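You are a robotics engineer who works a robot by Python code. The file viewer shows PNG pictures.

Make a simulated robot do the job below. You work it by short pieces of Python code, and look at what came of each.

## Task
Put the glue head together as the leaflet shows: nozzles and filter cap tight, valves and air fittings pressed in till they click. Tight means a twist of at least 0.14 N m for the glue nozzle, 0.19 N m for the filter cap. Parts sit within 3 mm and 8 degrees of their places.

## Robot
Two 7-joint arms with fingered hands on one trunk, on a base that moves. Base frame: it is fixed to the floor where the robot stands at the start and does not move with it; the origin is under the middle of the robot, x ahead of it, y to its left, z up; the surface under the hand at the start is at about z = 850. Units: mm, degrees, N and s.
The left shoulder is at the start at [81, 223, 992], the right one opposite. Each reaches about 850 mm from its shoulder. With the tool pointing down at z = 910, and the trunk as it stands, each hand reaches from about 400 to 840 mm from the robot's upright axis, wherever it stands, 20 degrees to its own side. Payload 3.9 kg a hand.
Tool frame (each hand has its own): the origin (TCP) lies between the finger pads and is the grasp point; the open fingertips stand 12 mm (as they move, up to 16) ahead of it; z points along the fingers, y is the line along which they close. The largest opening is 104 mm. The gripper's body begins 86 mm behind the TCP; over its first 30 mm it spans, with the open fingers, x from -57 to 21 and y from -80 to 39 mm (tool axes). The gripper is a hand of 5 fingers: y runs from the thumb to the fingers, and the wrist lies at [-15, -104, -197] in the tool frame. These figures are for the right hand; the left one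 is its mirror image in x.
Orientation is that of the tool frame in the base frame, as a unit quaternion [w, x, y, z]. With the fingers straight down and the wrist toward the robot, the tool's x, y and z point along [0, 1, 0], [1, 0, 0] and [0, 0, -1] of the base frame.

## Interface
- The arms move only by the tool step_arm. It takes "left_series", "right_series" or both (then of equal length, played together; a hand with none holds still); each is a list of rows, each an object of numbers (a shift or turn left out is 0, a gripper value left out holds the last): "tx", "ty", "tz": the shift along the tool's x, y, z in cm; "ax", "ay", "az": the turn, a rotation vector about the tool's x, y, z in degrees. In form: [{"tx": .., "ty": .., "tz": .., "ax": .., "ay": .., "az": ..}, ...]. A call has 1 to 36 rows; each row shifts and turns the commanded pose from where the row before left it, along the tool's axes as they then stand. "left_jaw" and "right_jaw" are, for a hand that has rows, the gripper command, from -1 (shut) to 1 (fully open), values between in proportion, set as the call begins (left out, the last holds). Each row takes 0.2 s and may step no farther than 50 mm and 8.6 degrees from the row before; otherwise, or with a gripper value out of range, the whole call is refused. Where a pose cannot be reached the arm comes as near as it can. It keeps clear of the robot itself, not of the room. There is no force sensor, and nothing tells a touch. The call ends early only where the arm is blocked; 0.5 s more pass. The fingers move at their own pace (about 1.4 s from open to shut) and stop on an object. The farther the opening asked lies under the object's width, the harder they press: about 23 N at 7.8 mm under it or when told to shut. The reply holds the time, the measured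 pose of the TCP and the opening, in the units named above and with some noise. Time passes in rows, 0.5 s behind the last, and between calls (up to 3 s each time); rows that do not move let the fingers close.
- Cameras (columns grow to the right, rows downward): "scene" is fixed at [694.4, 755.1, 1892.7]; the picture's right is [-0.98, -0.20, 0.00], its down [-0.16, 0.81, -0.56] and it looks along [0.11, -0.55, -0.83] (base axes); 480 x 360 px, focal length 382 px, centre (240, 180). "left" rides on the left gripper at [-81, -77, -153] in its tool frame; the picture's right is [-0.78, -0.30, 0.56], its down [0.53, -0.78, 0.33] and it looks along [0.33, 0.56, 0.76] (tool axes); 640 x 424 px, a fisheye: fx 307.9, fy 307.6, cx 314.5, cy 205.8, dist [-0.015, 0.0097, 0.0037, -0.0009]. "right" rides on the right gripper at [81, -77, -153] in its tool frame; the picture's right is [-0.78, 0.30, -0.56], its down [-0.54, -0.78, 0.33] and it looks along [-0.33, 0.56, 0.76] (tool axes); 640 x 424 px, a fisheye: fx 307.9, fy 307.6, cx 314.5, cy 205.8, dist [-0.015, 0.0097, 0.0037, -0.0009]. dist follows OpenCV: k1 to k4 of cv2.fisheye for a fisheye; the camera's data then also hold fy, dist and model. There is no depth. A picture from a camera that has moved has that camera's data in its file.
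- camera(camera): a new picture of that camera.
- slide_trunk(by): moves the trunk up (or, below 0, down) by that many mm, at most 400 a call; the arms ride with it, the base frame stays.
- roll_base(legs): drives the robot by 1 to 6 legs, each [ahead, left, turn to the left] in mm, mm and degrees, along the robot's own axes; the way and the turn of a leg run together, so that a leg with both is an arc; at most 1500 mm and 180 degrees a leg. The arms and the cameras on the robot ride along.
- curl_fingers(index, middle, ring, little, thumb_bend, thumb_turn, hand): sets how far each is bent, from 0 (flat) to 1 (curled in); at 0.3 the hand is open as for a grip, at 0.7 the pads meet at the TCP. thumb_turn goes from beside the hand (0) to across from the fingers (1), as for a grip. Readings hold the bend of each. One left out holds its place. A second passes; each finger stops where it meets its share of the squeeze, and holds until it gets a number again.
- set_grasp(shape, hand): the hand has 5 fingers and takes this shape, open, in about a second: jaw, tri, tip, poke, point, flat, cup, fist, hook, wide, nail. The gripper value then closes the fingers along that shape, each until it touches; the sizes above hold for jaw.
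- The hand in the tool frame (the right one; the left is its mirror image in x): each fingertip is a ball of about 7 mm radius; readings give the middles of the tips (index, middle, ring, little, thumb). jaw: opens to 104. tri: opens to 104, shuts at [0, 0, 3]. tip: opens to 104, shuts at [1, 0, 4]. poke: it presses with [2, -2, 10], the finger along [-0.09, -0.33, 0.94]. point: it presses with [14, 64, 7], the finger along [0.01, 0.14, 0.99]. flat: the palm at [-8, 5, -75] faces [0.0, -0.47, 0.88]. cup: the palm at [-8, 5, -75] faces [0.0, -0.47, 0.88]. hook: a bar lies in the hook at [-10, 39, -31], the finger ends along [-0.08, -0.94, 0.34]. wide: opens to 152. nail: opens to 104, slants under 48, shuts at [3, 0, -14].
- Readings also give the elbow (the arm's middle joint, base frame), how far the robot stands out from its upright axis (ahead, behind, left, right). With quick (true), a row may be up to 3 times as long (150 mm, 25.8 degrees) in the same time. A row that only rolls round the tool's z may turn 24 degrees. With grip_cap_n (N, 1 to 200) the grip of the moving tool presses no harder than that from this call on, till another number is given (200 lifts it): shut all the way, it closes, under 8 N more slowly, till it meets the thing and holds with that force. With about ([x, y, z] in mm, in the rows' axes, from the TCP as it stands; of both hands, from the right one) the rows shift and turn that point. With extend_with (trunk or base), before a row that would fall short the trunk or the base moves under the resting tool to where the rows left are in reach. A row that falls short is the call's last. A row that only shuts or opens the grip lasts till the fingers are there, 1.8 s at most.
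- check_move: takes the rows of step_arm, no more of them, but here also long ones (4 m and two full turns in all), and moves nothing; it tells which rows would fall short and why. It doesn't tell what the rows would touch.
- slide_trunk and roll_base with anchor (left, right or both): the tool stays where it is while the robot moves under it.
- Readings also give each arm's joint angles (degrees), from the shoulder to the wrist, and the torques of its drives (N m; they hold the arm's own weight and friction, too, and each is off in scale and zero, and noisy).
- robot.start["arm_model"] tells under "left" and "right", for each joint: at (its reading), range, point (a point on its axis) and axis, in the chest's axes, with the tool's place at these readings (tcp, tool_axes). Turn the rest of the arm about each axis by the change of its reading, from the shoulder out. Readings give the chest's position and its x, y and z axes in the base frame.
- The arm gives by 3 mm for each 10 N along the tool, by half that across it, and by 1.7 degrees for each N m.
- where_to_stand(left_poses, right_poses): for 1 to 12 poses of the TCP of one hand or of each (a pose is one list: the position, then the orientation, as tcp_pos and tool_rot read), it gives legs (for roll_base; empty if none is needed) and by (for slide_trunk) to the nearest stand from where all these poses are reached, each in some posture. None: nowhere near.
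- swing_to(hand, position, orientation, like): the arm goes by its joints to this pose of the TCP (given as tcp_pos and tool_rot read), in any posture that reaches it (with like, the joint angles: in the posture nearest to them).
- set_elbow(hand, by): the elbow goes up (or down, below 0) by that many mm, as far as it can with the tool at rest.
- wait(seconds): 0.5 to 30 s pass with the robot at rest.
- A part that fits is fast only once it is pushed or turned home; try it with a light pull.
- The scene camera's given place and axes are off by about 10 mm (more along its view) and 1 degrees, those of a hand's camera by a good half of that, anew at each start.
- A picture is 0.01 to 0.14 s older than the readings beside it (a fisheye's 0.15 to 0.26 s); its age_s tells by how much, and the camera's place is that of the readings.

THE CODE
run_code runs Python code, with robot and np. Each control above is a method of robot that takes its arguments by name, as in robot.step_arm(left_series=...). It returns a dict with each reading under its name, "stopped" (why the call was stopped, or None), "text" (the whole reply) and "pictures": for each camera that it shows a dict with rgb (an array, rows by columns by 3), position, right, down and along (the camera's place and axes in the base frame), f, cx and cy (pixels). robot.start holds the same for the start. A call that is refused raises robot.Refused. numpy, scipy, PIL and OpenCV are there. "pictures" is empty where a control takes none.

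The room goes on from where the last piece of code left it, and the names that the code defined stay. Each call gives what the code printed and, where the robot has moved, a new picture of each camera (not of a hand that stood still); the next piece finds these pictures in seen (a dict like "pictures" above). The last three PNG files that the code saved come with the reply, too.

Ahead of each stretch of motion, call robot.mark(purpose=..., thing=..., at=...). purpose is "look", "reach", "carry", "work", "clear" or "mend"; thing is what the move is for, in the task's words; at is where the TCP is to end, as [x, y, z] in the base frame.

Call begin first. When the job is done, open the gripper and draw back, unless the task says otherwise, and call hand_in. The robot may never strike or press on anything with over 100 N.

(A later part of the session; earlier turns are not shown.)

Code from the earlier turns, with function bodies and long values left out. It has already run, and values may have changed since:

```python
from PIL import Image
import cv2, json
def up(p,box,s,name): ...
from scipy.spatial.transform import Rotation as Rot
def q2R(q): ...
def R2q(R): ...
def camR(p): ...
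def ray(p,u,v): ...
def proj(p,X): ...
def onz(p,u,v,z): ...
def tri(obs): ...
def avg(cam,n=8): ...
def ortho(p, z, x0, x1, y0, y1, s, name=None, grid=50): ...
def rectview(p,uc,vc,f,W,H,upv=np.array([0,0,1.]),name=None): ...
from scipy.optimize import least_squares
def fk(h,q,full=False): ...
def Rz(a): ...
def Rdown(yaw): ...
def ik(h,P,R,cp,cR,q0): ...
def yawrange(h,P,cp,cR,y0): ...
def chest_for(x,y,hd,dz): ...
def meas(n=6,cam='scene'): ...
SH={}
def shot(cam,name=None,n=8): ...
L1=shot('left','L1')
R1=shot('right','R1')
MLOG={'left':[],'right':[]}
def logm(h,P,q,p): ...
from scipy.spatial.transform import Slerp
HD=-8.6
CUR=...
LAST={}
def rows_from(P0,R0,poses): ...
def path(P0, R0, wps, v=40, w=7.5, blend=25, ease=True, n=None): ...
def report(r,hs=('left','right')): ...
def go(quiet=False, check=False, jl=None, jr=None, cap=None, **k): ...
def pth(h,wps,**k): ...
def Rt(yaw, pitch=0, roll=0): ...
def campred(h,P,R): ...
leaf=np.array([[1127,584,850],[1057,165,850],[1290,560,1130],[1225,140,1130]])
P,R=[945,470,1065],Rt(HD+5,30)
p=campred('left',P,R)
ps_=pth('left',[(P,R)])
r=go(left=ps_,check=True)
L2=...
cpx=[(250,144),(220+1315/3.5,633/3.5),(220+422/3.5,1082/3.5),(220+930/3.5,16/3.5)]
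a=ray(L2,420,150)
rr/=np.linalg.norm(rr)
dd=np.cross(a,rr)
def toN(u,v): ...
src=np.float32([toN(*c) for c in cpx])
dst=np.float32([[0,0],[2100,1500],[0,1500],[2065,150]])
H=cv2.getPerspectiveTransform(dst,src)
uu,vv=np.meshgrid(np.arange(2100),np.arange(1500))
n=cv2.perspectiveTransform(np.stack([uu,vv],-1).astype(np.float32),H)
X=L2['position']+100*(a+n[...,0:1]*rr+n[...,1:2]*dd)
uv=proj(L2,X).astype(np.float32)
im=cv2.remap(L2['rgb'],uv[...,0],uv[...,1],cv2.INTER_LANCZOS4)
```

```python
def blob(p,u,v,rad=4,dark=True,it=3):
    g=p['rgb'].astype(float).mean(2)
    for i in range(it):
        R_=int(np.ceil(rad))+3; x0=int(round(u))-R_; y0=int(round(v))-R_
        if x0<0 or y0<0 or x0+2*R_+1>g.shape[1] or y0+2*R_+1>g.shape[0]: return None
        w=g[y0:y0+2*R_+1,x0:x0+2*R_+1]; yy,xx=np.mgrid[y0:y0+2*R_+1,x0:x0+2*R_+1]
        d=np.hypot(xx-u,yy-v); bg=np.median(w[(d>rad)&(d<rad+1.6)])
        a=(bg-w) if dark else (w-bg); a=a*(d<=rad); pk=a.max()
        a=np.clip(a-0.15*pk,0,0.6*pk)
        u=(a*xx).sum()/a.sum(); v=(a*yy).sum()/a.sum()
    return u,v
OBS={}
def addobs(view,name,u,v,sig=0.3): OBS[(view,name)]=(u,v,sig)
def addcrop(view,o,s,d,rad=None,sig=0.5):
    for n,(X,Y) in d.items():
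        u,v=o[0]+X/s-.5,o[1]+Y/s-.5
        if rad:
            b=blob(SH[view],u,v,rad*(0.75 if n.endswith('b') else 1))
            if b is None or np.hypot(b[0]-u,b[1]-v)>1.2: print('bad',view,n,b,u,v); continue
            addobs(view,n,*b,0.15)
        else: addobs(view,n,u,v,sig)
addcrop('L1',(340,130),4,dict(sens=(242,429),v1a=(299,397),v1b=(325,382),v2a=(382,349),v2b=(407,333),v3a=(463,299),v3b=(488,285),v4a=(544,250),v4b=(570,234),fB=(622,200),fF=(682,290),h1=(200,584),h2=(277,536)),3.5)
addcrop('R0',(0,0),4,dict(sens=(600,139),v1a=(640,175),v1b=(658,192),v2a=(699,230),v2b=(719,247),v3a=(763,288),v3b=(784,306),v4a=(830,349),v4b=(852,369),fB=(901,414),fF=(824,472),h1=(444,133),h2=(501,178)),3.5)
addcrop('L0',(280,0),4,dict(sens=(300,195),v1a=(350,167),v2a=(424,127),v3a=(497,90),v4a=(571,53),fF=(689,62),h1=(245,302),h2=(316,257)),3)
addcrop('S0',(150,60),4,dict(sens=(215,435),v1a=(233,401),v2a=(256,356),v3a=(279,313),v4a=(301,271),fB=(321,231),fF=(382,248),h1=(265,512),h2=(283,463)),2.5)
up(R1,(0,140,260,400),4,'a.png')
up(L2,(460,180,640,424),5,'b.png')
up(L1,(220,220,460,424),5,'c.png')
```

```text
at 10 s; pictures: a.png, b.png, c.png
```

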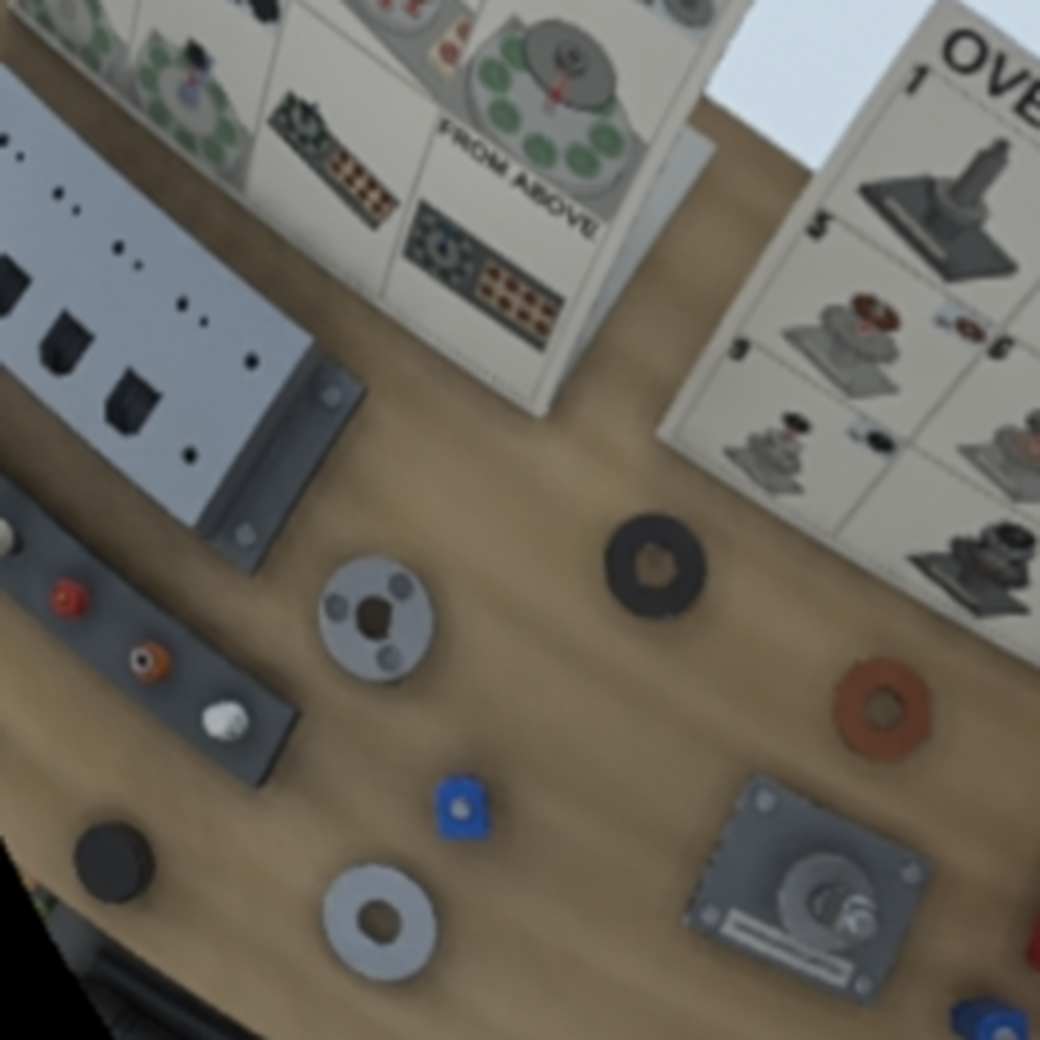

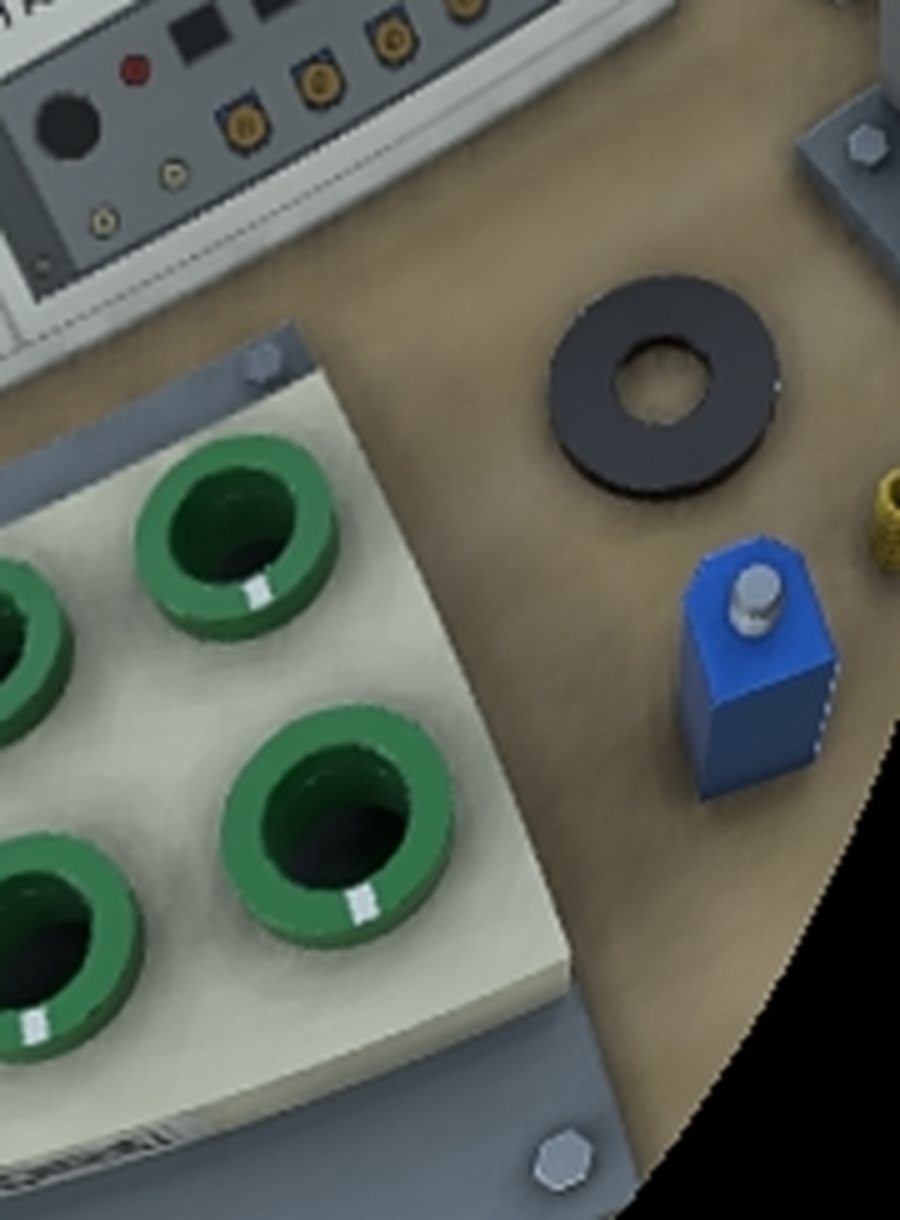

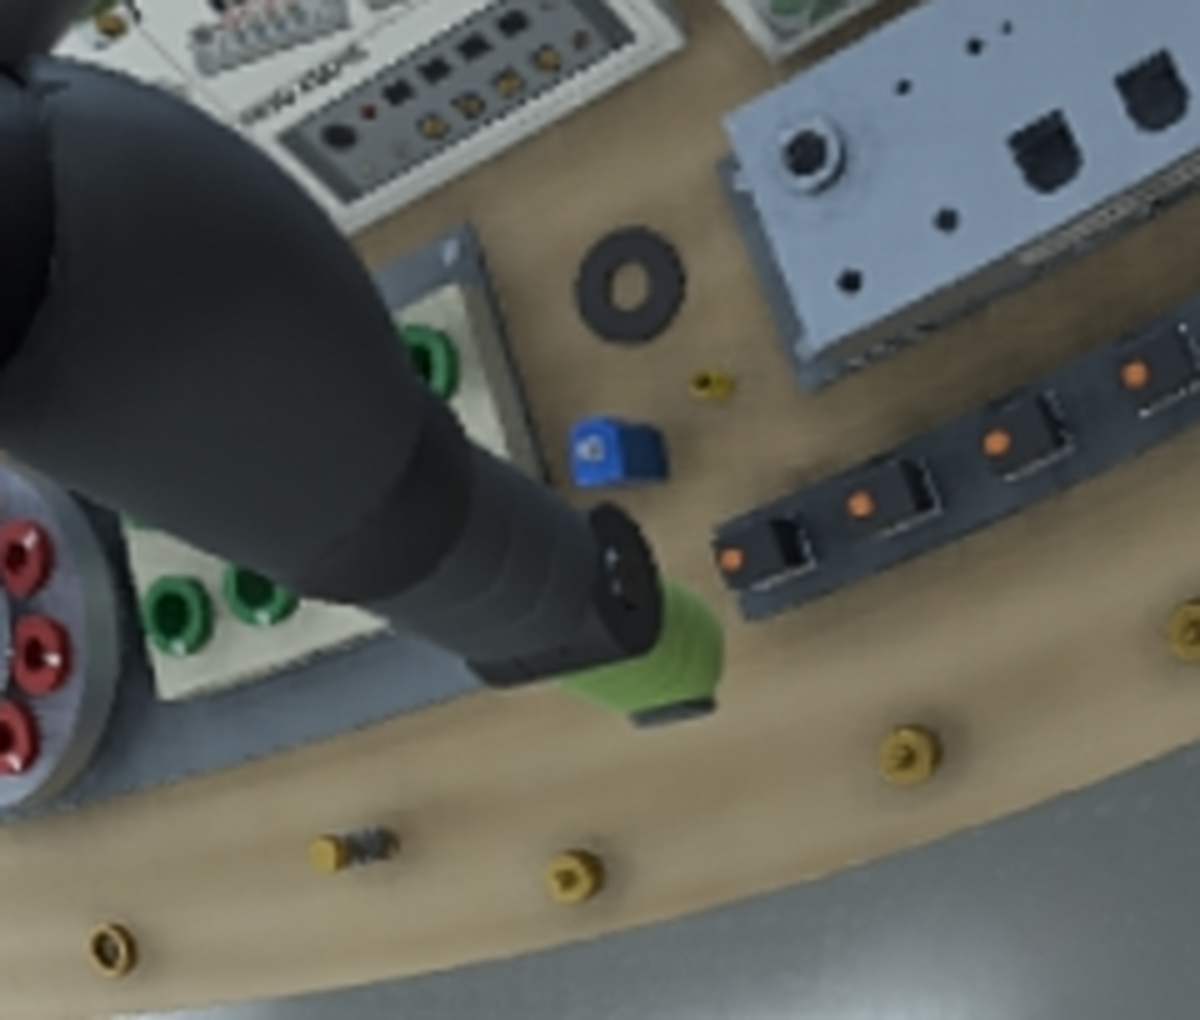

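```python
addcrop('R1',(0,140),4,dict(v2a=(58,193),v2b=(76,210),v3a=(118,247),v3b=(138,265),v4a=(182,304),v4b=(204,321),fB=(252,361),fF=(190,455)),3.5)
addcrop('R1',(0,140),4,dict(hub=(375,619),wash=(379,922),ringR=(655,565),ringO=(883,708),m2top=(461,808),boltBR=(331,396),boltFR=(245,535),orange=(142,660),captop=(111,864)))
addcrop('L2',(460,180),5,dict(ringL=(664,381),m1top=(758,587),boltBL=(867,145),boltD1=(262,362),boltD2=(563,1157),leafcap=(68,126),leafred=(135,71)))
addcrop('L1',(220,220),5,dict(ringL=(630,284),m1top=(590,449),boltD1=(452,250),leafcap=(338,135),leafred=(369,112),filttop=(326,853),n4=(566,879),n3=(903,757),d1=(731,559),d2=(861,505),d3=(996,442),d4=(1134,374)))
addcrop('L1',(340,130),4,dict(hub=(861,219),wash=(1100,366),m2top=(1052,186),orange=(830,428),captop=(959,601),n1=(756,722),n2=(477,864)))
addcrop('R0',(0,0),4,dict(hub=(959,697),wash=(903,1014),ringR=(1227,724),ringL=(419,59),m2top=(1066,873),boltBR=(939,491),boltFR=(831,587),orange=(721,651),captop=(586,881),n1=(400,692),n2=(203,470),n3=(74,312),d1=(218,108),d2=(271,168),d3=(332,234),d4=(400,306),boltD2=(143,87),m1top=(290,24)))
addcrop('L0',(280,0),4,dict(hub=(888,55),wash=(1137,152),ringL=(114,386),boltFR=(773,107),orange=(832,143),captop=(992,290),n1=(782,388),n2=(492,526),n3=(254,652),d1=(129,473),d2=(226,418),d3=(327,362),d4=(432,306),m1top=(53,443)),sig=0.6)
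addcrop('S0',(230,0),8,dict(hub=(228,868),wash=(553,847),ringR=(97,663),ringO=(206,479),m2top=(404,716)))
addcrop('S0',(150,190),7,dict(ringL=(236,218),m1top=(372,266),boltBL=(268,55),boltD1=(21,336),boltD2=(466,498),filttop=(501,880),n4=(705,681),n3=(824,295),n2=(910,45),d1=(580,205),d2=(630,88)))
addcrop('S0',(150,60),4,dict(captop=(614,293),n1=(573,399),d3=(387,509),d4=(413,449)))
addcrop('S0',(0,100),5,dict(leafcap=(633,650),leafred=(649,612)))
DEL={'left':np.zeros(6),'right':np.zeros(6),'scene':np.zeros(6)}; VD={}; PT={}
def corr(p,d=None,vd=None):
    d=DEL[p['cam']] if d is None else d
    q=dict(p); R=camR(p); q['position']=p['position']+R@d[:3]; R2=R@Rot.from_rotvec(d[3:],degrees=True).as_matrix()
    if vd is not None:
        q['position']=q['position']+vd[:3]; R2=Rot.from_rotvec(vd[3:],degrees=True).as_matrix()@R2
    q['right'],q['down'],q['along']=R2.T; return q
def C(n): return corr(SH[n],None,VD.get(n))
HOLES='sens v1a v1b v2a v2b v3a v3b v4a v4b fB fF h1 h2'.split()
def BA(sp=0.5,sr=0.08,verbose=True):
    names=sorted({n for v,n in OBS if sum(1 for vv,nn in OBS if nn==n)>=2}); views=sorted({v for v,n in OBS if n in names})
    for n in names:
        if n not in PT: PT[n]=tri([(C(v),*OBS[(v,nn)][:2]) for v,nn in OBS if nn==n])[0]
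    cams=['left','right','scene']
    x0=np.concatenate([DEL[c] for c in cams]+[VD.get(v,np.zeros(6)) for v in views]+[PT[n] for n in names])
    by={v:[(names.index(n),*OBS[(vv,n)]) for vv,n in OBS if vv==v and n in names] for v in views}
    hi=[names.index(n) for n in HOLES if n in names]
    def res(x,show=False):
        D={c:x[6*i:6*i+6] for i,c in enumerate(cams)}; V=x[18:18+6*len(views)].reshape(-1,6); X=x[18+6*len(views):].reshape(-1,3)
        o=[D['left']/[3,3,3,.4,.4,.4],D['right']/[3,3,3,.4,.4,.4],D['scene']/[10,10,15,1,1,1],(V/[sp,sp,sp,sr,sr,sr]).ravel(),(X[hi,2]-X[hi,2].mean())/0.03]
        for i,v in enumerate(views):
            b=np.array(by[v]); p=corr(SH[v],D[SH[v]['cam']],V[i]); e=proj(p,X[b[:,0].astype(int)])-b[:,1:3]; o.append((e/b[:,3:4]).ravel())
            if show: print(v,len(b),'rms',np.sqrt((e**2).mean()).round(2),'vd',V[i].round(2),[(names[int(k)],ee.round(1).tolist()) for k,ee,s in zip(b[:,0],e,b[:,3]) if np.hypot(*ee)>3*s])
        return np.concatenate(o)
    s=least_squares(res,x0,loss='soft_l1',f_scale=2,max_nfev=40); x=s.x
    for i,c in enumerate(cams): DEL[c]=x[6*i:6*i+6]
    for i,v in enumerate(views): VD[v]=x[18+6*i:24+6*i]
    X=x[18+6*len(views):].reshape(-1,3)
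    for n,p in zip(names,X): PT[n]=p
    sd=np.sqrt(np.diag(np.linalg.inv(s.jac.T@s.jac)))
    if verbose:
        res(x,True)
        for i,c in enumerate(cams): print(c,DEL[c].round(2),'+-',sd[6*i:6*i+6].round(2))
    return sd
sd=BA()
for n in PT: print(n,PT[n].round(1))
```

```text
L0 22 rms 1.08 vd [ 0.17 -0.39  0.27 -0.05 -0.18 -0.19] [('ringL', [0.3, 1.8]), ('boltFR', [0.1, 4.8]), ('orange', [0.1, 4.6])]
L1 32 rms 0.9 vd [-0.42  0.47  2.57  0.1  -0.04  0.22] [('v1b', [2.3, 3.0]), ('leafcap', [1.2, -1.6]), ('leafred', [1.0, -2.0]), ('m2top', [1.1, -1.7]), ('orange', [-1.0, 2.8]), ('n2', [0.2, 1.7])]
L2 7 rms 1.07 vd [-0.11 -0.63 -0.22 -0.04  0.22 -0.02] [('boltBL', [0.9, 3.4])]
R0 31 rms 1.32 vd [ 0.71 -0.23 -0.2  -0.2   0.   -0.19] [('v1b', [-2.5, 2.1]), ('ringR', [4.5, -4.2]), ('m2top', [2.5, -4.1]), ('boltFR', [-1.8, 1.8]), ('orange', [-1.9, 2.5]), ('boltD2', [-0.7, -3.2])]
R1 17 rms 1.07 vd [ 0.    0.35  0.15  0.19 -0.01  0.18] [('ringR', [1.6, -2.1]), ('ringO', [1.6, -4.8]), ('m2top', [-1.5, -0.1])]
S0 31 rms 1.52 vd [ 0.04 -0.64 -0.39  0.01  0.   -0.01] [('sens', [0.4, -0.3]), ('v2a', [0.4, 0.5]), ('v3a', [0.0, 0.6]), ('v4a', [-0.0, 0.9]), ('fB', [0.0, 1.0]), ('fF', [-0.3, 1.0]), ('h1', [0.2, -0.7]), ('ringR', [-1.1, -1.5]), ('ringO', [-2.2, -5.5]), ('boltBL', [-4.4, -2.9]), ('filttop', [-0.9, -4.8]), ('n4', [-1.2, -5.2]), ('n3', [-0.1, -2.2]), ('n2', [-0.2, -1.7])]
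left [-0.94 -1.06 -3.52  0.37 -0.18 -0.82] +- [2.25 2.31 2.33 0.16 0.15 0.16]
right [ 0.08 -0.87  0.58 -0.17  0.01 -0.06] +- [2.2  2.21 2.17 0.18 0.17 0.15]
scene [ 0.14 -0.46  1.05 -0.79  0.52  0.79] +- [5.96 6.6  4.21 0.32 0.3  0.22]
boltBL [1006.3  126.7  784.1]
boltBR [ 904.5 -159.6  869.1]
boltD1 [1037.6  327.9  857.2]
boltD2 [836.2 366.8 870.8]
boltFR [ 821.3 -144.6  860.4]
captop [ 639.3 -132.1  881.4]
d1 [809.6 253.4 921.9]
d2 [799.  196.9 922.4]
d3 [789.2 140.9 922. ]
d4 [779.   84.7 922.6]
fB [ 892.7 -125.4  913.7]
fF [ 838.6 -115.4  913.7]
filttop [791.  509.7 902.4]
h1 [879.  156.6 913.7]
h2 [875.1 111.2 913.7]
hub [ 810.5 -225.8  870.2]
leafcap [1107.4  335.2  898. ]
leafred [1104.9  312.2  901.5]
m1top [889.4 293.2 905.7]
m2top [ 743.  -293.6  922.6]
n1 [660.8 -20.7 878. ]
n2 [686.9 123.7 875.9]
n3 [707.  249.2 873.6]
n4 [732.8 414.  875.4]
orange [ 741.4 -125.   894.9]
ringL [961.7 257.9 856.9]
ringO [ 870.8 -481.4  908.7]
ringR [ 897.5 -353.5  878.8]
sens [931.9  95.  913.7]
v1a [926.2  62.  913.7]
v1b [914.9  47.2 913.7]
v2a [917.6  15.  913.7]
v2b [9.150e+02 5.000e-01 9.136e+02]
v3a [909.4 -31.7 913.7]
v3b [906.8 -46.2 913.7]
v4a [901.  -78.5 913.7]
v4b [898.4 -93.1 913.7]
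wash [ 667.  -270.   867.8]
at 10 s; pictures: none, as the robot has not moved
```

```python
def BA(sp=0.5,sr=0.08,verbose=True,iters=8):
    cnt={}
    for v,n in OBS: cnt[n]=cnt.get(n,0)+1
    names=sorted(n for n in cnt if cnt[n]>=2); views=sorted({v for v,n in OBS if n in names})
    for n in names:
        if n not in PT: PT[n]=tri([(C(v),*OBS[(v,nn)][:2]) for v,nn in OBS if nn==n])[0]
    cams=['left','right','scene']; nv=len(views); o=18+6*nv
    x=np.concatenate([DEL[c] for c in cams]+[VD.get(v,np.zeros(6)) for v in views]+[PT[n] for n in names]); N=len(x)
    by={v:np.array([(names.index(n),*OBS[(vv,n)]) for vv,n in OBS if vv==v and n in names]) for v in views}
    hi=[names.index(n) for n in HOLES if n in names]
    pri=np.r_[[3,3,3,.4,.4,.4]*2,[10,10,15,1,1,1],[sp,sp,sp,sr,sr,sr]*nv]
    for it in range(iters):
        H=np.zeros((N,N)); g=np.zeros(N); H[np.arange(o),np.arange(o)]=1/pri**2; g[:o]=x[:o]/pri**2
        zi=o+3*np.array(hi)+2; M=(np.eye(len(hi))-1/len(hi))/0.03**2; H[np.ix_(zi,zi)]+=M; g[zi]+=M@x[zi]
        E={}
        for i,v in enumerate(views):
            b=by[v]; k=b[:,0].astype(int); ci=cams.index(SH[v]['cam']); idx=np.r_[6*ci:6*ci+6,18+6*i:24+6*i]; X=x[o:].reshape(-1,3)[k]
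            f=lambda y,X: proj(corr(SH[v],y[:6],y[6:]),X)
            y=x[idx]; e0=f(y,X); e=e0-b[:,1:3]; E[v]=e
            J=np.zeros((len(k),2,N))
            for j in range(12): J[:,:,idx[j]]=(f(y+1e-3*np.eye(12)[j],X)-e0)/1e-3
            for j in range(3): J[np.arange(len(k)),:,o+3*k+j]=(f(y,X+1e-3*np.eye(3)[j])-e0)/1e-3
            w=1/b[:,3]**2
            if it>2: w=w/np.maximum(1,np.hypot(*e.T)/b[:,3]/2.5)
            J=J.reshape(-1,N); w=np.repeat(w,2); H+=J.T@(J*w[:,None]); g+=J.T@(w*e.ravel())
        x=x-np.linalg.solve(H+1e-6*np.eye(N),g)
    for i,c in enumerate(cams): DEL[c]=x[6*i:6*i+6]
    for i,v in enumerate(views): VD[v]=x[18+6*i:24+6*i]
    for n,p in zip(names,x[o:].reshape(-1,3)): PT[n]=p
    sd=np.sqrt(np.diag(np.linalg.inv(H+1e-6*np.eye(N))))
    if verbose:
        for v in (views if verbose is True else verbose):
            b=by[v]; e=E[v]; print(v,len(b),'rms',np.sqrt((e**2).mean()).round(2),'vd',VD[v].round(2),[(names[int(k)],ee.round(1).tolist()) for k,ee,s in zip(b[:,0],e,b[:,3]) if np.hypot(*ee)>3*s])
        for i,c in enumerate(cams): print(c,DEL[c].round(2),'+-',sd[6*i:6*i+6].round(2))
np.set_printoptions(suppress=True,linewidth=200)
BA()
for n in PT: print(n,PT[n].round(1))
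```

```text
L0 22 rms 0.27 vd [-0.23 -0.02 -0.12 -0.01  0.03 -0.05] []
L1 32 rms 0.15 vd [ 0.07  0.05  0.32  0.   -0.04  0.06] []
L2 7 rms 0.09 vd [ 0.08 -0.05 -0.04 -0.   -0.    0.01] []
R0 31 rms 0.18 vd [ 0.2  -0.17 -0.03 -0.03 -0.03 -0.01] []
R1 17 rms 0.16 vd [-0.15  0.2  -0.13  0.05  0.05 -0.  ] []
S0 31 rms 0.17 vd [ 0.04 -0.02 -0.01  0.01  0.01 -0.01] []
left [-1.24  1.86 -6.05  0.02 -0.41 -0.34] +- [2.07 2.1  1.77 0.11 0.12 0.11]
right [-3.24  1.18  4.68 -0.64 -0.49  0.2 ] +- [2.   2.   1.93 0.14 0.13 0.11]
scene [-12.73  -6.39  15.77  -1.5    1.19   0.87] +- [4.69 4.65 3.18 0.21 0.23 0.18]
boltBL [962.6 185.6 860.8]
boltBR [ 897.6 -156.9  863.2]
boltD1 [1030.9  334.6  859.7]
boltD2 [833.8 371.  857.8]
boltFR [ 814.  -142.1  864.6]
captop [ 634.  -126.7  871.8]
d1 [808.6 261.2 914.3]
d2 [797.6 204.1 914.1]
d3 [787.5 147.4 913.2]
d4 [776.8  90.6 913.4]
fB [ 888.7 -121.7  904.6]
fF [ 834.6 -111.4  904.6]
filttop [788.2 522.1 896.6]
h1 [877.6 162.8 904.6]
h2 [873.2 117.  904.6]
hub [ 804.5 -220.8  862.3]
leafcap [1097.7  341.6  903. ]
leafred [1094.8  319.1  906.6]
m1top [886.5 298.  902.5]
m2top [ 736.7 -292.4  901.1]
n1 [657.2 -15.7 866. ]
n2 [684.6 130.7 864.3]
n3 [705.7 258.4 863.2]
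n4 [729.  427.9 862.5]
orange [ 737.  -122.5  897.7]
ringL [958.4 263.  853.8]
ringO [ 856.7 -491.2  852.5]
ringR [ 887.8 -349.7  853.3]
sens [929.9 100.3 904.6]
v1a [924.   67.1 904.6]
v1b [921.1  52.3 904.6]
v2a [915.   19.7 904.6]
v2b [912.3   5.  904.6]
v3a [906.3 -27.4 904.6]
v3b [903.7 -42.2 904.6]
v4a [897.4 -74.4 904.6]
v4b [894.7 -89.3 904.6]
wash [ 660.8 -265.1  858.9]
at 10 s; pictures: none, as the robot has not moved
```

```python
HY=-10.6
def sync(h,r=None):
    r=r or LAST['r']; CUR[h]=[np.array(r[h+'_tcp_pos'],float),q2R(r[h+'_tool_rot'])]
sync('left')
P,R=[788,522,965],Rt(HY)
robot.mark(purpose='reach',thing='filter',at=P)
r=go(left=pth('left',[(P,R)],v=35,w=6))
def snap(h,name):
    p=shot(h,name); r=LAST['r']; p['r']={k:v for k,v in r.items() if k not in('pictures','text')}
    if h!='scene': logm(h,r[h+'_tcp_pos'],r[h+'_tool_rot'],p)
    return p
r=robot.set_grasp(shape='tri',hand='left'); LAST['r']=r; print(r['text'])
L3=snap('left','L3'); print(MLOG['left'][-1][0])
```

```text
left P [788.6 519.9 965.9] err [ 0.6 -2.1  0.9] rerr [-0.2 -0.3  0.3] w 103.4 q [81.2, 101.3, -83.9, 83.5, 107.7, -51.0, -25.2] tq [3.39, 3.38, 7.26, -0.78, 0.32, 0.75, 0.01] elb [394.7, 484.0, 1186.5]
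t 12.2 stopped None chest [314.0, -55.9, 1176.5]
time: 13.1
left_tcp_pos: [788.7, 519.8, 966.0]
left_tool_rot: [0.003, 0.768, 0.641, 0.001]
left_width: 102.3
left_shape: tri
left_bend: [0.31, 0.3, 0.93, 0.92, 0.3, 0.97]
left_fingertips: [[-7.4, 58.3, 2.7], [8.9, 59.3, 4.9], [25.0, -6.9, -51.6], [36.6, -9.1, -55.2], [-0.2, -58.9, 1.9]]
left_joint angles: [81.2, 101.3, -83.9, 83.5, 107.7, -51.0, -25.2]
left_joint torques: [4.16, 3.82, 7.14, -0.39, 0.25, 0.71, 0.02]
left_elbow: [394.7, 484.0, 1186.5]
right_tcp_pos: [860.9, -400.0, 1366.1]
right_tool_rot: [-0.001, 0.758, 0.652, 0.0]
right_width: 103.4
right_shape: jaw
right_bend: [0.3, 0.3, 0.3, 0.3, 0.3, 0.97]
right_fingertips: [[5.5, 58.1, 3.2], [-10.4, 59.0, 3.7], [-27.7, 58.4, -1.1], [-43.1, 57.2, -18.8], [0.2, -59.2, 1.8]]
right_joint angles: [127.3, 26.1, -74.3, 46.1, -101.5, 99.4, -161.3]
right_joint torques: [14.08, -3.94, 5.13, -0.02, -0.49, -0.86, -0.07]
right_elbow: [541.9, -449.2, 1355.7]
trunk travel left (down, up): [-294.0, 97.0]
robot x, y, heading: [334.0, -61.1, -8.8]
stands out: [650.0, 373.0, 711.0, 418.0]
chest position: [314.0, -55.9, 1176.5]
chest axes: [[0.9877, -0.1517, -0.0382], [0.1518, 0.9884, -0.0016], [0.038, -0.0042, 0.9993]]
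[ -80.94479008  -75.11332747 -153.15831351]
at 13 s; pictures: scene, left
```

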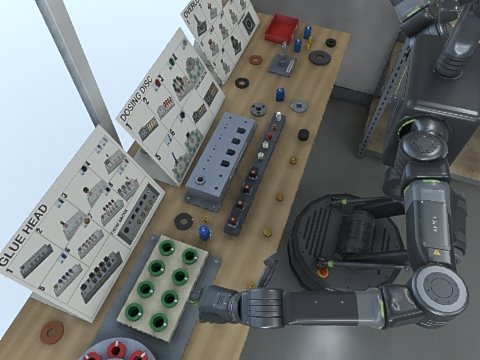

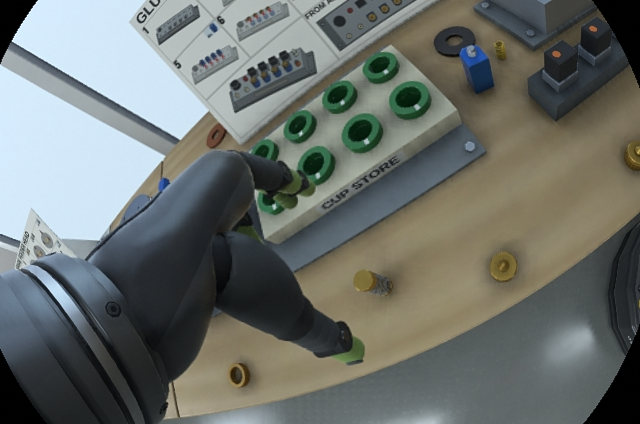

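```python
M0=Rot.from_matrix([b for a,b in MLOG['left']]).mean().as_matrix()
logm('left',[941.1,472,1066.9],R2q(Rot.from_rotvec([0.1,0.2,-0.1],degrees=True).as_matrix()@Rt(HD+5,30)),L2)
for a,b in MLOG['left']: print(a.round(2),Rot.from_matrix(b@M0.T).as_rotvec(degrees=True).round(2))
def crop(view,box,s,name,pts=None,segs=None):
    p=SH[view] if isinstance(view,str) else view
    im=Image.fromarray(p['rgb']).crop(box); im=np.array(im.resize((int(im.width*s),int(im.height*s)),Image.BICUBIC))
    cc=C(view) if isinstance(view,str) else corr(p)
    f=lambda X: ((proj(cc,X)+.5-box[:2])*s)
    for X in (pts or []):
        u,v=f(X); cv2.drawMarker(im,(int(round(u)),int(round(v))),(255,0,0),cv2.MARKER_CROSS,9,1)
    for S in (segs or []):
        cv2.polylines(im,[np.round((f(np.array(S))-.5)*16).astype(np.int32)],False,(255,0,255),1,cv2.LINE_AA,4)
    Image.fromarray(im).save(name); return im
def circ(c,r,R=np.eye(3),n=48):
    t=np.linspace(0,2*np.pi,n+1); return np.array(c)+np.stack([r*np.cos(t),r*np.sin(t),0*t],-1)@R.T
f=PT['filttop']
crop('L3',(330,250,410,320),12,'a.png',[f],[circ(f,7),circ([f[0],f[1],850],7)])
crop('L3',(420,0,640,190),5,'b.png',[PT[n] for n in ['ringL','m1top','d1','d2','boltD2','n3','boltBL']])
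crop('L3',(470,235,540,300),12,'c.png',[PT['n4']])
```

```text
[ -81.9   -77.24 -153.68] [-0.11 -0.08 -0.09]
[ -82.56  -78.31 -153.34] [0.05 0.08 0.04]
[ -80.94  -75.11 -153.16] [0.06 0.   0.05]
[ -82.85  -76.15 -154.48] [-0.06 -0.01  0.07]
at 13 s; pictures: a.png, b.png, c.png
```

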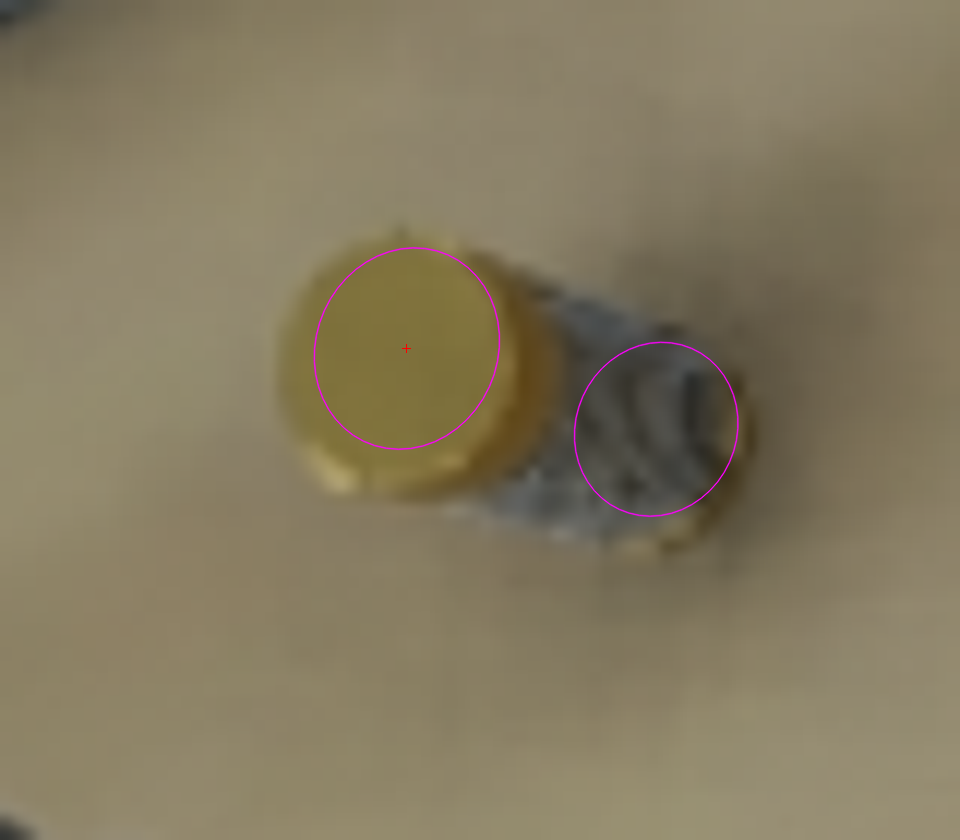

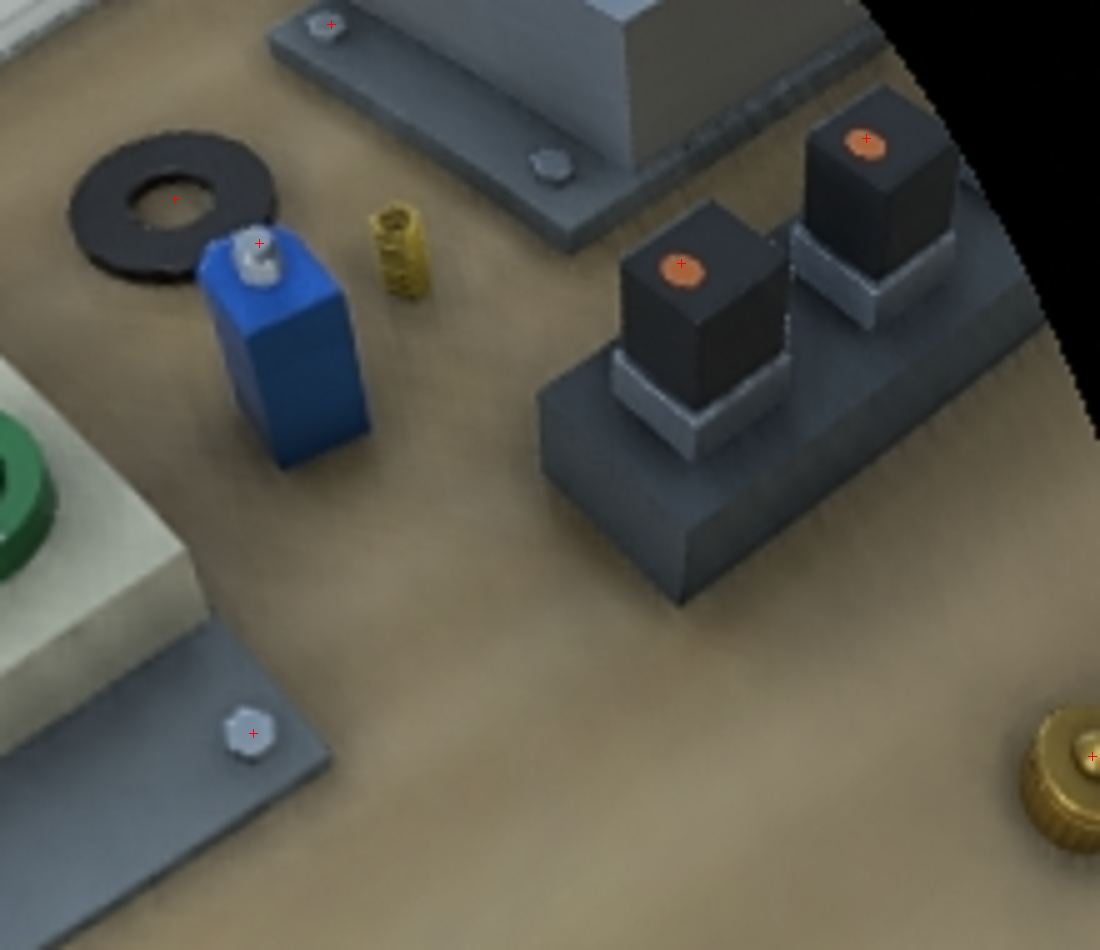

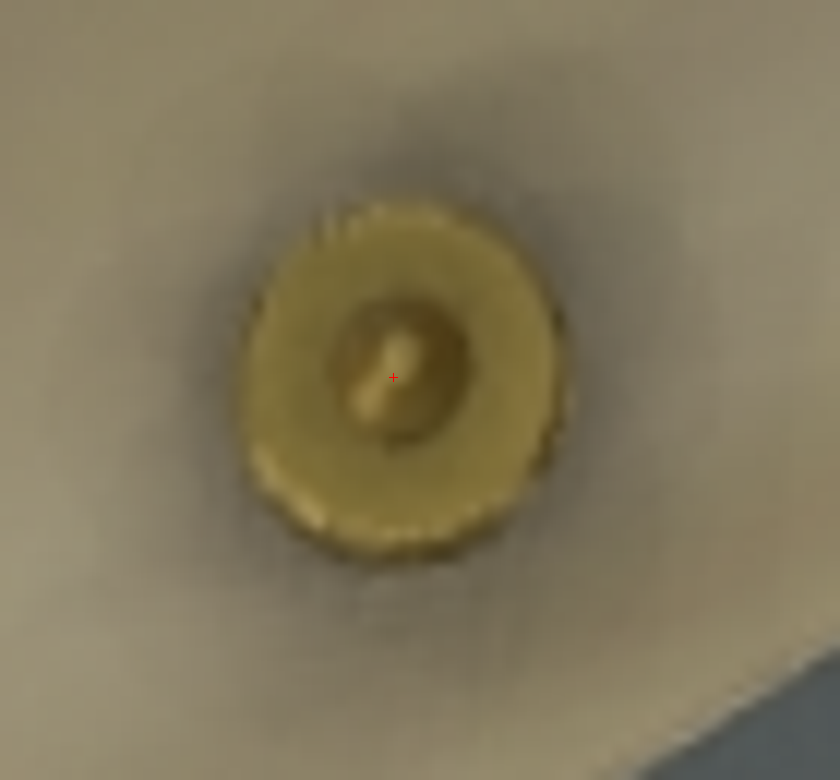

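```python
addcrop('L3',(330,250),12,dict(filttop=(398,362)),sig=0.25)
addcrop('L3',(420,0),5,dict(ringL=(173,200),m1top=(255,243),d1=(682,270),d2=(865,144),boltD2=(250,731),boltBL=(325,23)),sig=0.3)
addcrop('L3',(470,235),12,dict(n4=(399,370)),sig=0.4)
BA()
for n in ['filttop','n4','ringL','sens','d1','m1top','boltD2','boltBL']: print(n,PT[n].round(1))
MT={'left':np.array([-81.4,-76.8,-153.4]),'right':np.array([81.4,-76.8,-153.4])}
Ml=Rot.from_matrix([b for a,b in MLOG['left']]).mean().as_matrix(); Mr=Rot.from_matrix([b for a,b in MLOG['right']]).mean().as_matrix()
F=np.diag([-1,1,1.]); Mavg=Rot.from_matrix([Ml,Ml,F@Mr@F]).mean().as_matrix()
MR={'left':Mavg,'right':F@Mavg@F}; print(Mavg.T.round(4))
def toolpose(p):
    h=p['cam']; R=camR(p)@MR[h].T; return p['position']-R@MT[h],R
print(toolpose(L3)[0],Rot.from_matrix(toolpose(L3)[1]@Rt(HY).T).as_rotvec(degrees=True))
f=PT['filttop']
crop('L3',(330,250,410,320),12,'a.png',[f],[circ(f,9),circ(f-[0,0,8],9),circ([f[0],f[1],850],9)])
```

```text
L0 22 rms 0.28 vd [-0.29  0.02 -0.1  -0.    0.02 -0.05] []
L1 32 rms 0.16 vd [ 0.06  0.07  0.33  0.02 -0.05  0.06] []
L2 7 rms 0.13 vd [ 0.17  0.06 -0.13  0.01 -0.    0.03] []
L3 8 rms 0.08 vd [-0.01 -0.17  0.08 -0.04  0.02 -0.02] []
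R0 31 rms 0.2 vd [ 0.19 -0.17 -0.05 -0.03 -0.03 -0.01] []
R1 17 rms 0.16 vd [-0.15  0.21 -0.13  0.05  0.05 -0.  ] []
S0 31 rms 0.18 vd [ 0.03 -0.02 -0.01  0.01  0.01 -0.01] []
left [-0.82  2.47 -6.   -0.01 -0.41 -0.35] +- [1.82 1.96 1.62 0.09 0.11 0.1 ]
right [-3.85  1.79  4.82 -0.61 -0.5   0.19] +- [1.97 1.92 1.73 0.14 0.13 0.1 ]
scene [-12.05  -5.64  16.1   -1.5    1.19   0.85] +- [4.51 4.43 2.88 0.2  0.23 0.16]
filttop [787.1 522.9 896.1]
n4 [728.2 427.2 863.2]
ringL [957.8 263.5 853.6]
sens [929.3 100.8 904. ]
d1 [807.4 261.7 913.2]
m1top [886.2 298.6 902.2]
boltD2 [833.5 371.3 858.2]
boltBL [961.1 188.2 863. ]
[[-0.7761 -0.2961  0.5568]
 [ 0.5348 -0.7768  0.3325]
 [ 0.3341  0.5558  0.7612]]
[790.20553066 519.92809083 965.61944297] [-0.18385816 -0.20921587  0.27620315]
at 13 s; pictures: a.png
```

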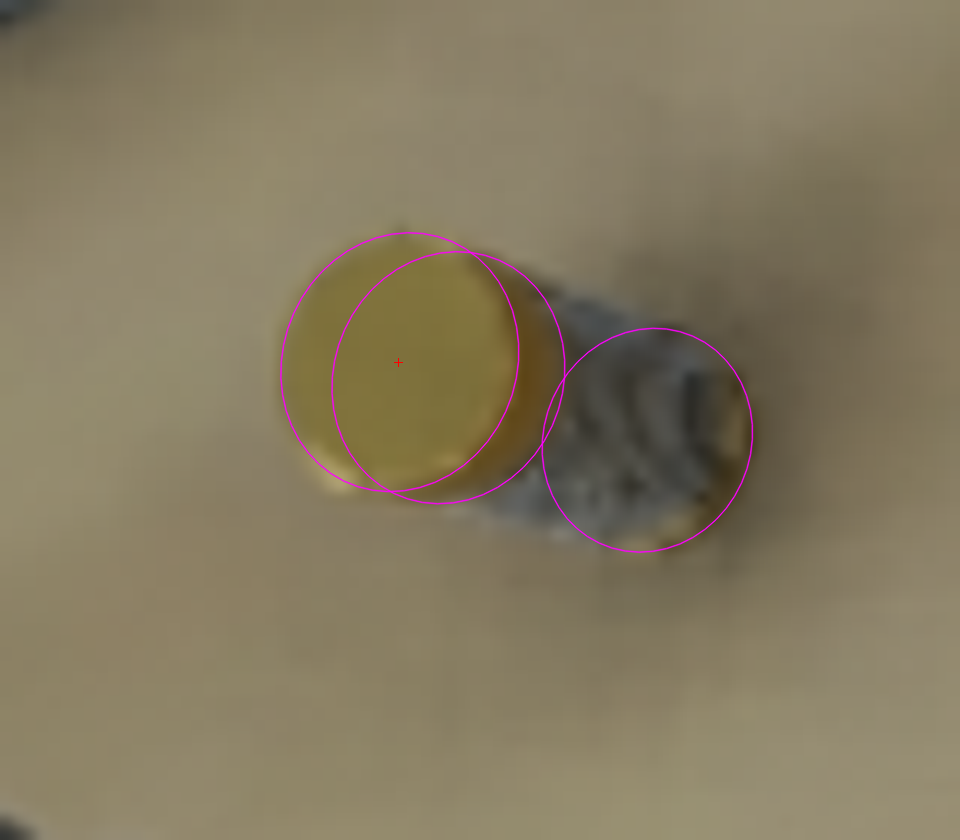

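```python
def resync(h,p=None):
    p=p or robot.camera(camera=h)['pictures'][h]; p['cam']=h
    U,_,Vt=np.linalg.svd(camR(p)); R=U@Vt; p['right'],p['down'],p['along']=R.T
    P,R=toolpose(p); CUR[h]=[P,R]; return P,R
def jaw(w): return float(np.clip(2*w/104-1,-1,1))
def tp(p,ref=None):
    P,R=toolpose(p); h=p['cam']; print('tool',h,P.round(2),'vs cmd',(P-CUR[h][0]).round(2),Rot.from_matrix(R@CUR[h][1].T).as_rotvec(degrees=True).round(2)); return P,R
resync('left')
P=[f[0],f[1],894]
robot.mark(purpose='reach',thing='filter',at=P)
r=go(left=pth('left',[([f[0],f[1],935],Rt(HY)),(P,Rt(HY))],v=16),jl=jaw(42))
L4=snap('left','L4'); Pt,Rr=tp(L4); print(r['left_fingertips'])
tips=[Pt+Rr@np.array(t) for t in r['left_fingertips']]
crop('L4',(270,180,430,340),6,'a.png',[f]+tips,[circ(f,9),circ([f[0],f[1],850],9)])
```

```text
left P [786.  522.4 891.9] err [-1.1 -0.5 -2.1] rerr [ 0.1 -0.1 -0.3] w 41.5 q [77.1, 99.0, -93.7, 81.2, 115.2, -38.6, -32.8] tq [4.27, 4.67, 6.82, -1.07, 0.22, 0.69, 0.03] elb [404.9, 484.6, 1181.2]
t 14.8 stopped None chest [314.0, -55.9, 1176.5]
tool left [784.5  522.33 891.91] vs cmd [-2.57 -0.58 -2.09] [ 0.16  0.04 -0.3 ]
[[-8.4, 26.5, 3.5], [8.9, 26.5, 4.2], [24.5, -7.1, -54.6], [35.0, -8.1, -62.6], [0.2, -27.8, 2.1]]
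at 15 s; pictures: scene, left, a.png
```

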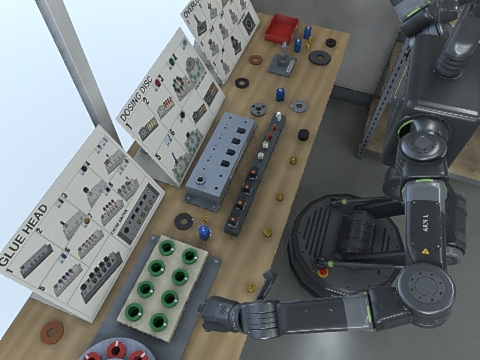

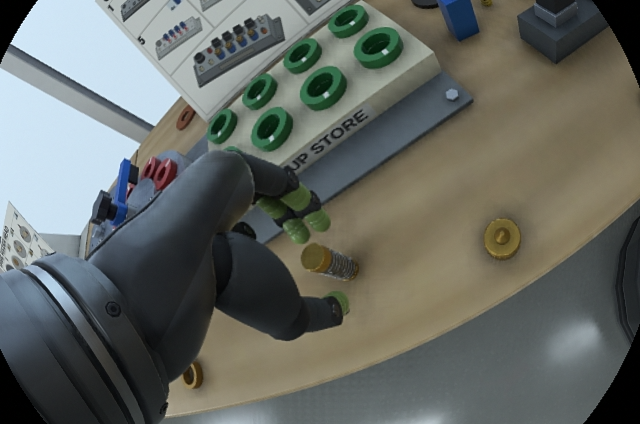

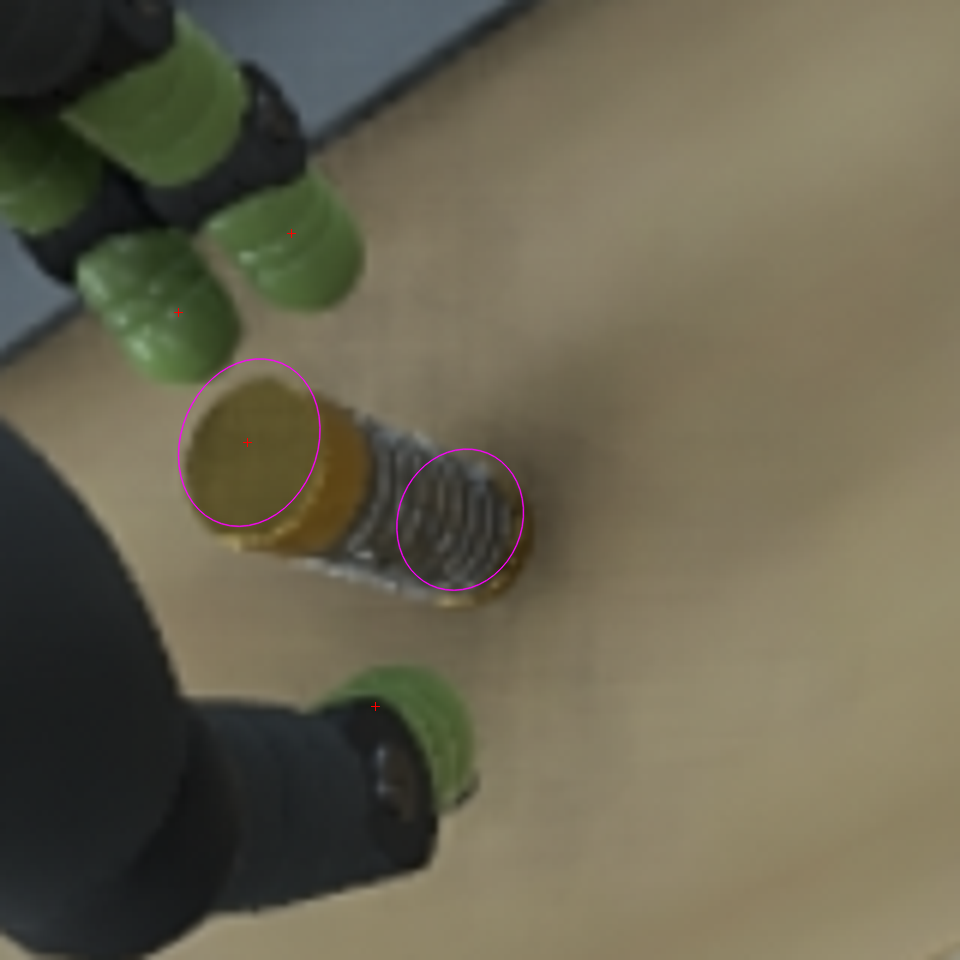

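```python
for i in range(4):
    r=robot.wait(seconds=0.5); p=robot.camera(camera='left')['pictures']['left']; p['cam']='left'
    pr=robot.camera(camera='right')['pictures']['right']; pr['cam']='right'
    q=r['left_joint angles']; c=np.array(r['chest position']); cr=np.array(r['chest axes']).T
    print(r['time'],r['left_tcp_pos'],r['left_tool_rot'],toolpose(p)[0].round(1),p['along'],(c+cr@fk('left',q)[0]).round(1),q,'| R',r['right_tcp_pos'],toolpose(pr)[0].round(1))
    print('    ',r['left_joint torques'],r['robot x, y, heading'])
r=L3['r']; print((np.array(r['chest position'])+np.array(r['chest axes']).T@fk('left',r['left_joint angles'])[0]).round(1))
```

```text
15.3 [786.0, 522.3, 892.0] [0.0, 0.771, 0.637, 0.001] [784.5 522.2 892. ] [ 0.6084  0.2249 -0.761 ] [784.1 522.4 893.1] [77.1, 99.1, -93.7, 81.2, 115.2, -38.6, -32.8] | R [861.0, -400.1, 1366.0] [ 860.5 -399.5 1364. ]
     [4.28, 5.19, 6.86, -0.99, 0.26, 0.59, 0.05] [334.0, -61.1, -8.8]
15.8 [786.0, 522.3, 892.1] [0.0, 0.771, 0.637, 0.001] [784.5 522.2 892.1] [ 0.6085  0.2249 -0.761 ] [784.1 522.4 893.1] [77.1, 99.1, -93.7, 81.2, 115.2, -38.6, -32.8] | R [861.0, -400.0, 1366.0] [ 860.6 -399.4 1364. ]
     [3.96, 5.46, 6.95, -0.88, 0.28, 0.65, 0.02] [334.0, -61.1, -8.8]
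16.3 [785.9, 522.4, 892.1] [0.0, 0.771, 0.637, 0.001] [784.5 522.3 892.1] [ 0.6084  0.225  -0.761 ] [784.1 522.4 893.1] [77.1, 99.1, -93.7, 81.2, 115.2, -38.6, -32.8] | R [861.0, -400.0, 1366.0] [ 860.6 -399.4 1364. ]
     [3.89, 4.87, 6.53, -1.1, 0.21, 0.64, 0.07] [334.0, -61.1, -8.8]
16.8 [785.9, 522.4, 892.1] [0.0, 0.771, 0.637, 0.001] [784.5 522.2 892.1] [ 0.6084  0.225  -0.761 ] [784.1 522.4 893.1] [77.1, 99.1, -93.7, 81.2, 115.2, -38.6, -32.8] | R [861.0, -400.0, 1366.0] [ 860.7 -399.4 1364. ]
     [4.34, 4.76, 7.21, -0.81, 0.22, 0.68, 0.04] [334.0, -61.1, -8.8]
[787.2 519.6 966.5]
at 17 s; pictures: scene
```

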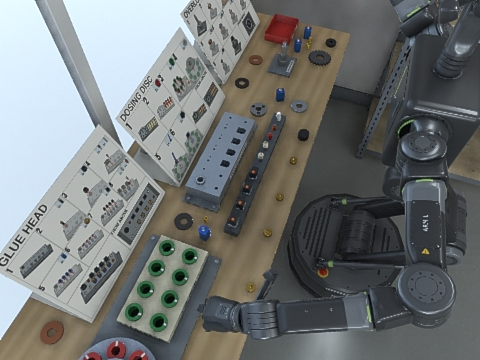

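```python
crop('L4',(190,0,530,280),4,'a.png',[PT[n] for n in ['boltD2','n4']])
crop('L3',(190,0,530,280),4,'b.png',[PT[n] for n in ['boltD2','n4']])
```

```text
at 17 s; pictures: a.png, b.png
```

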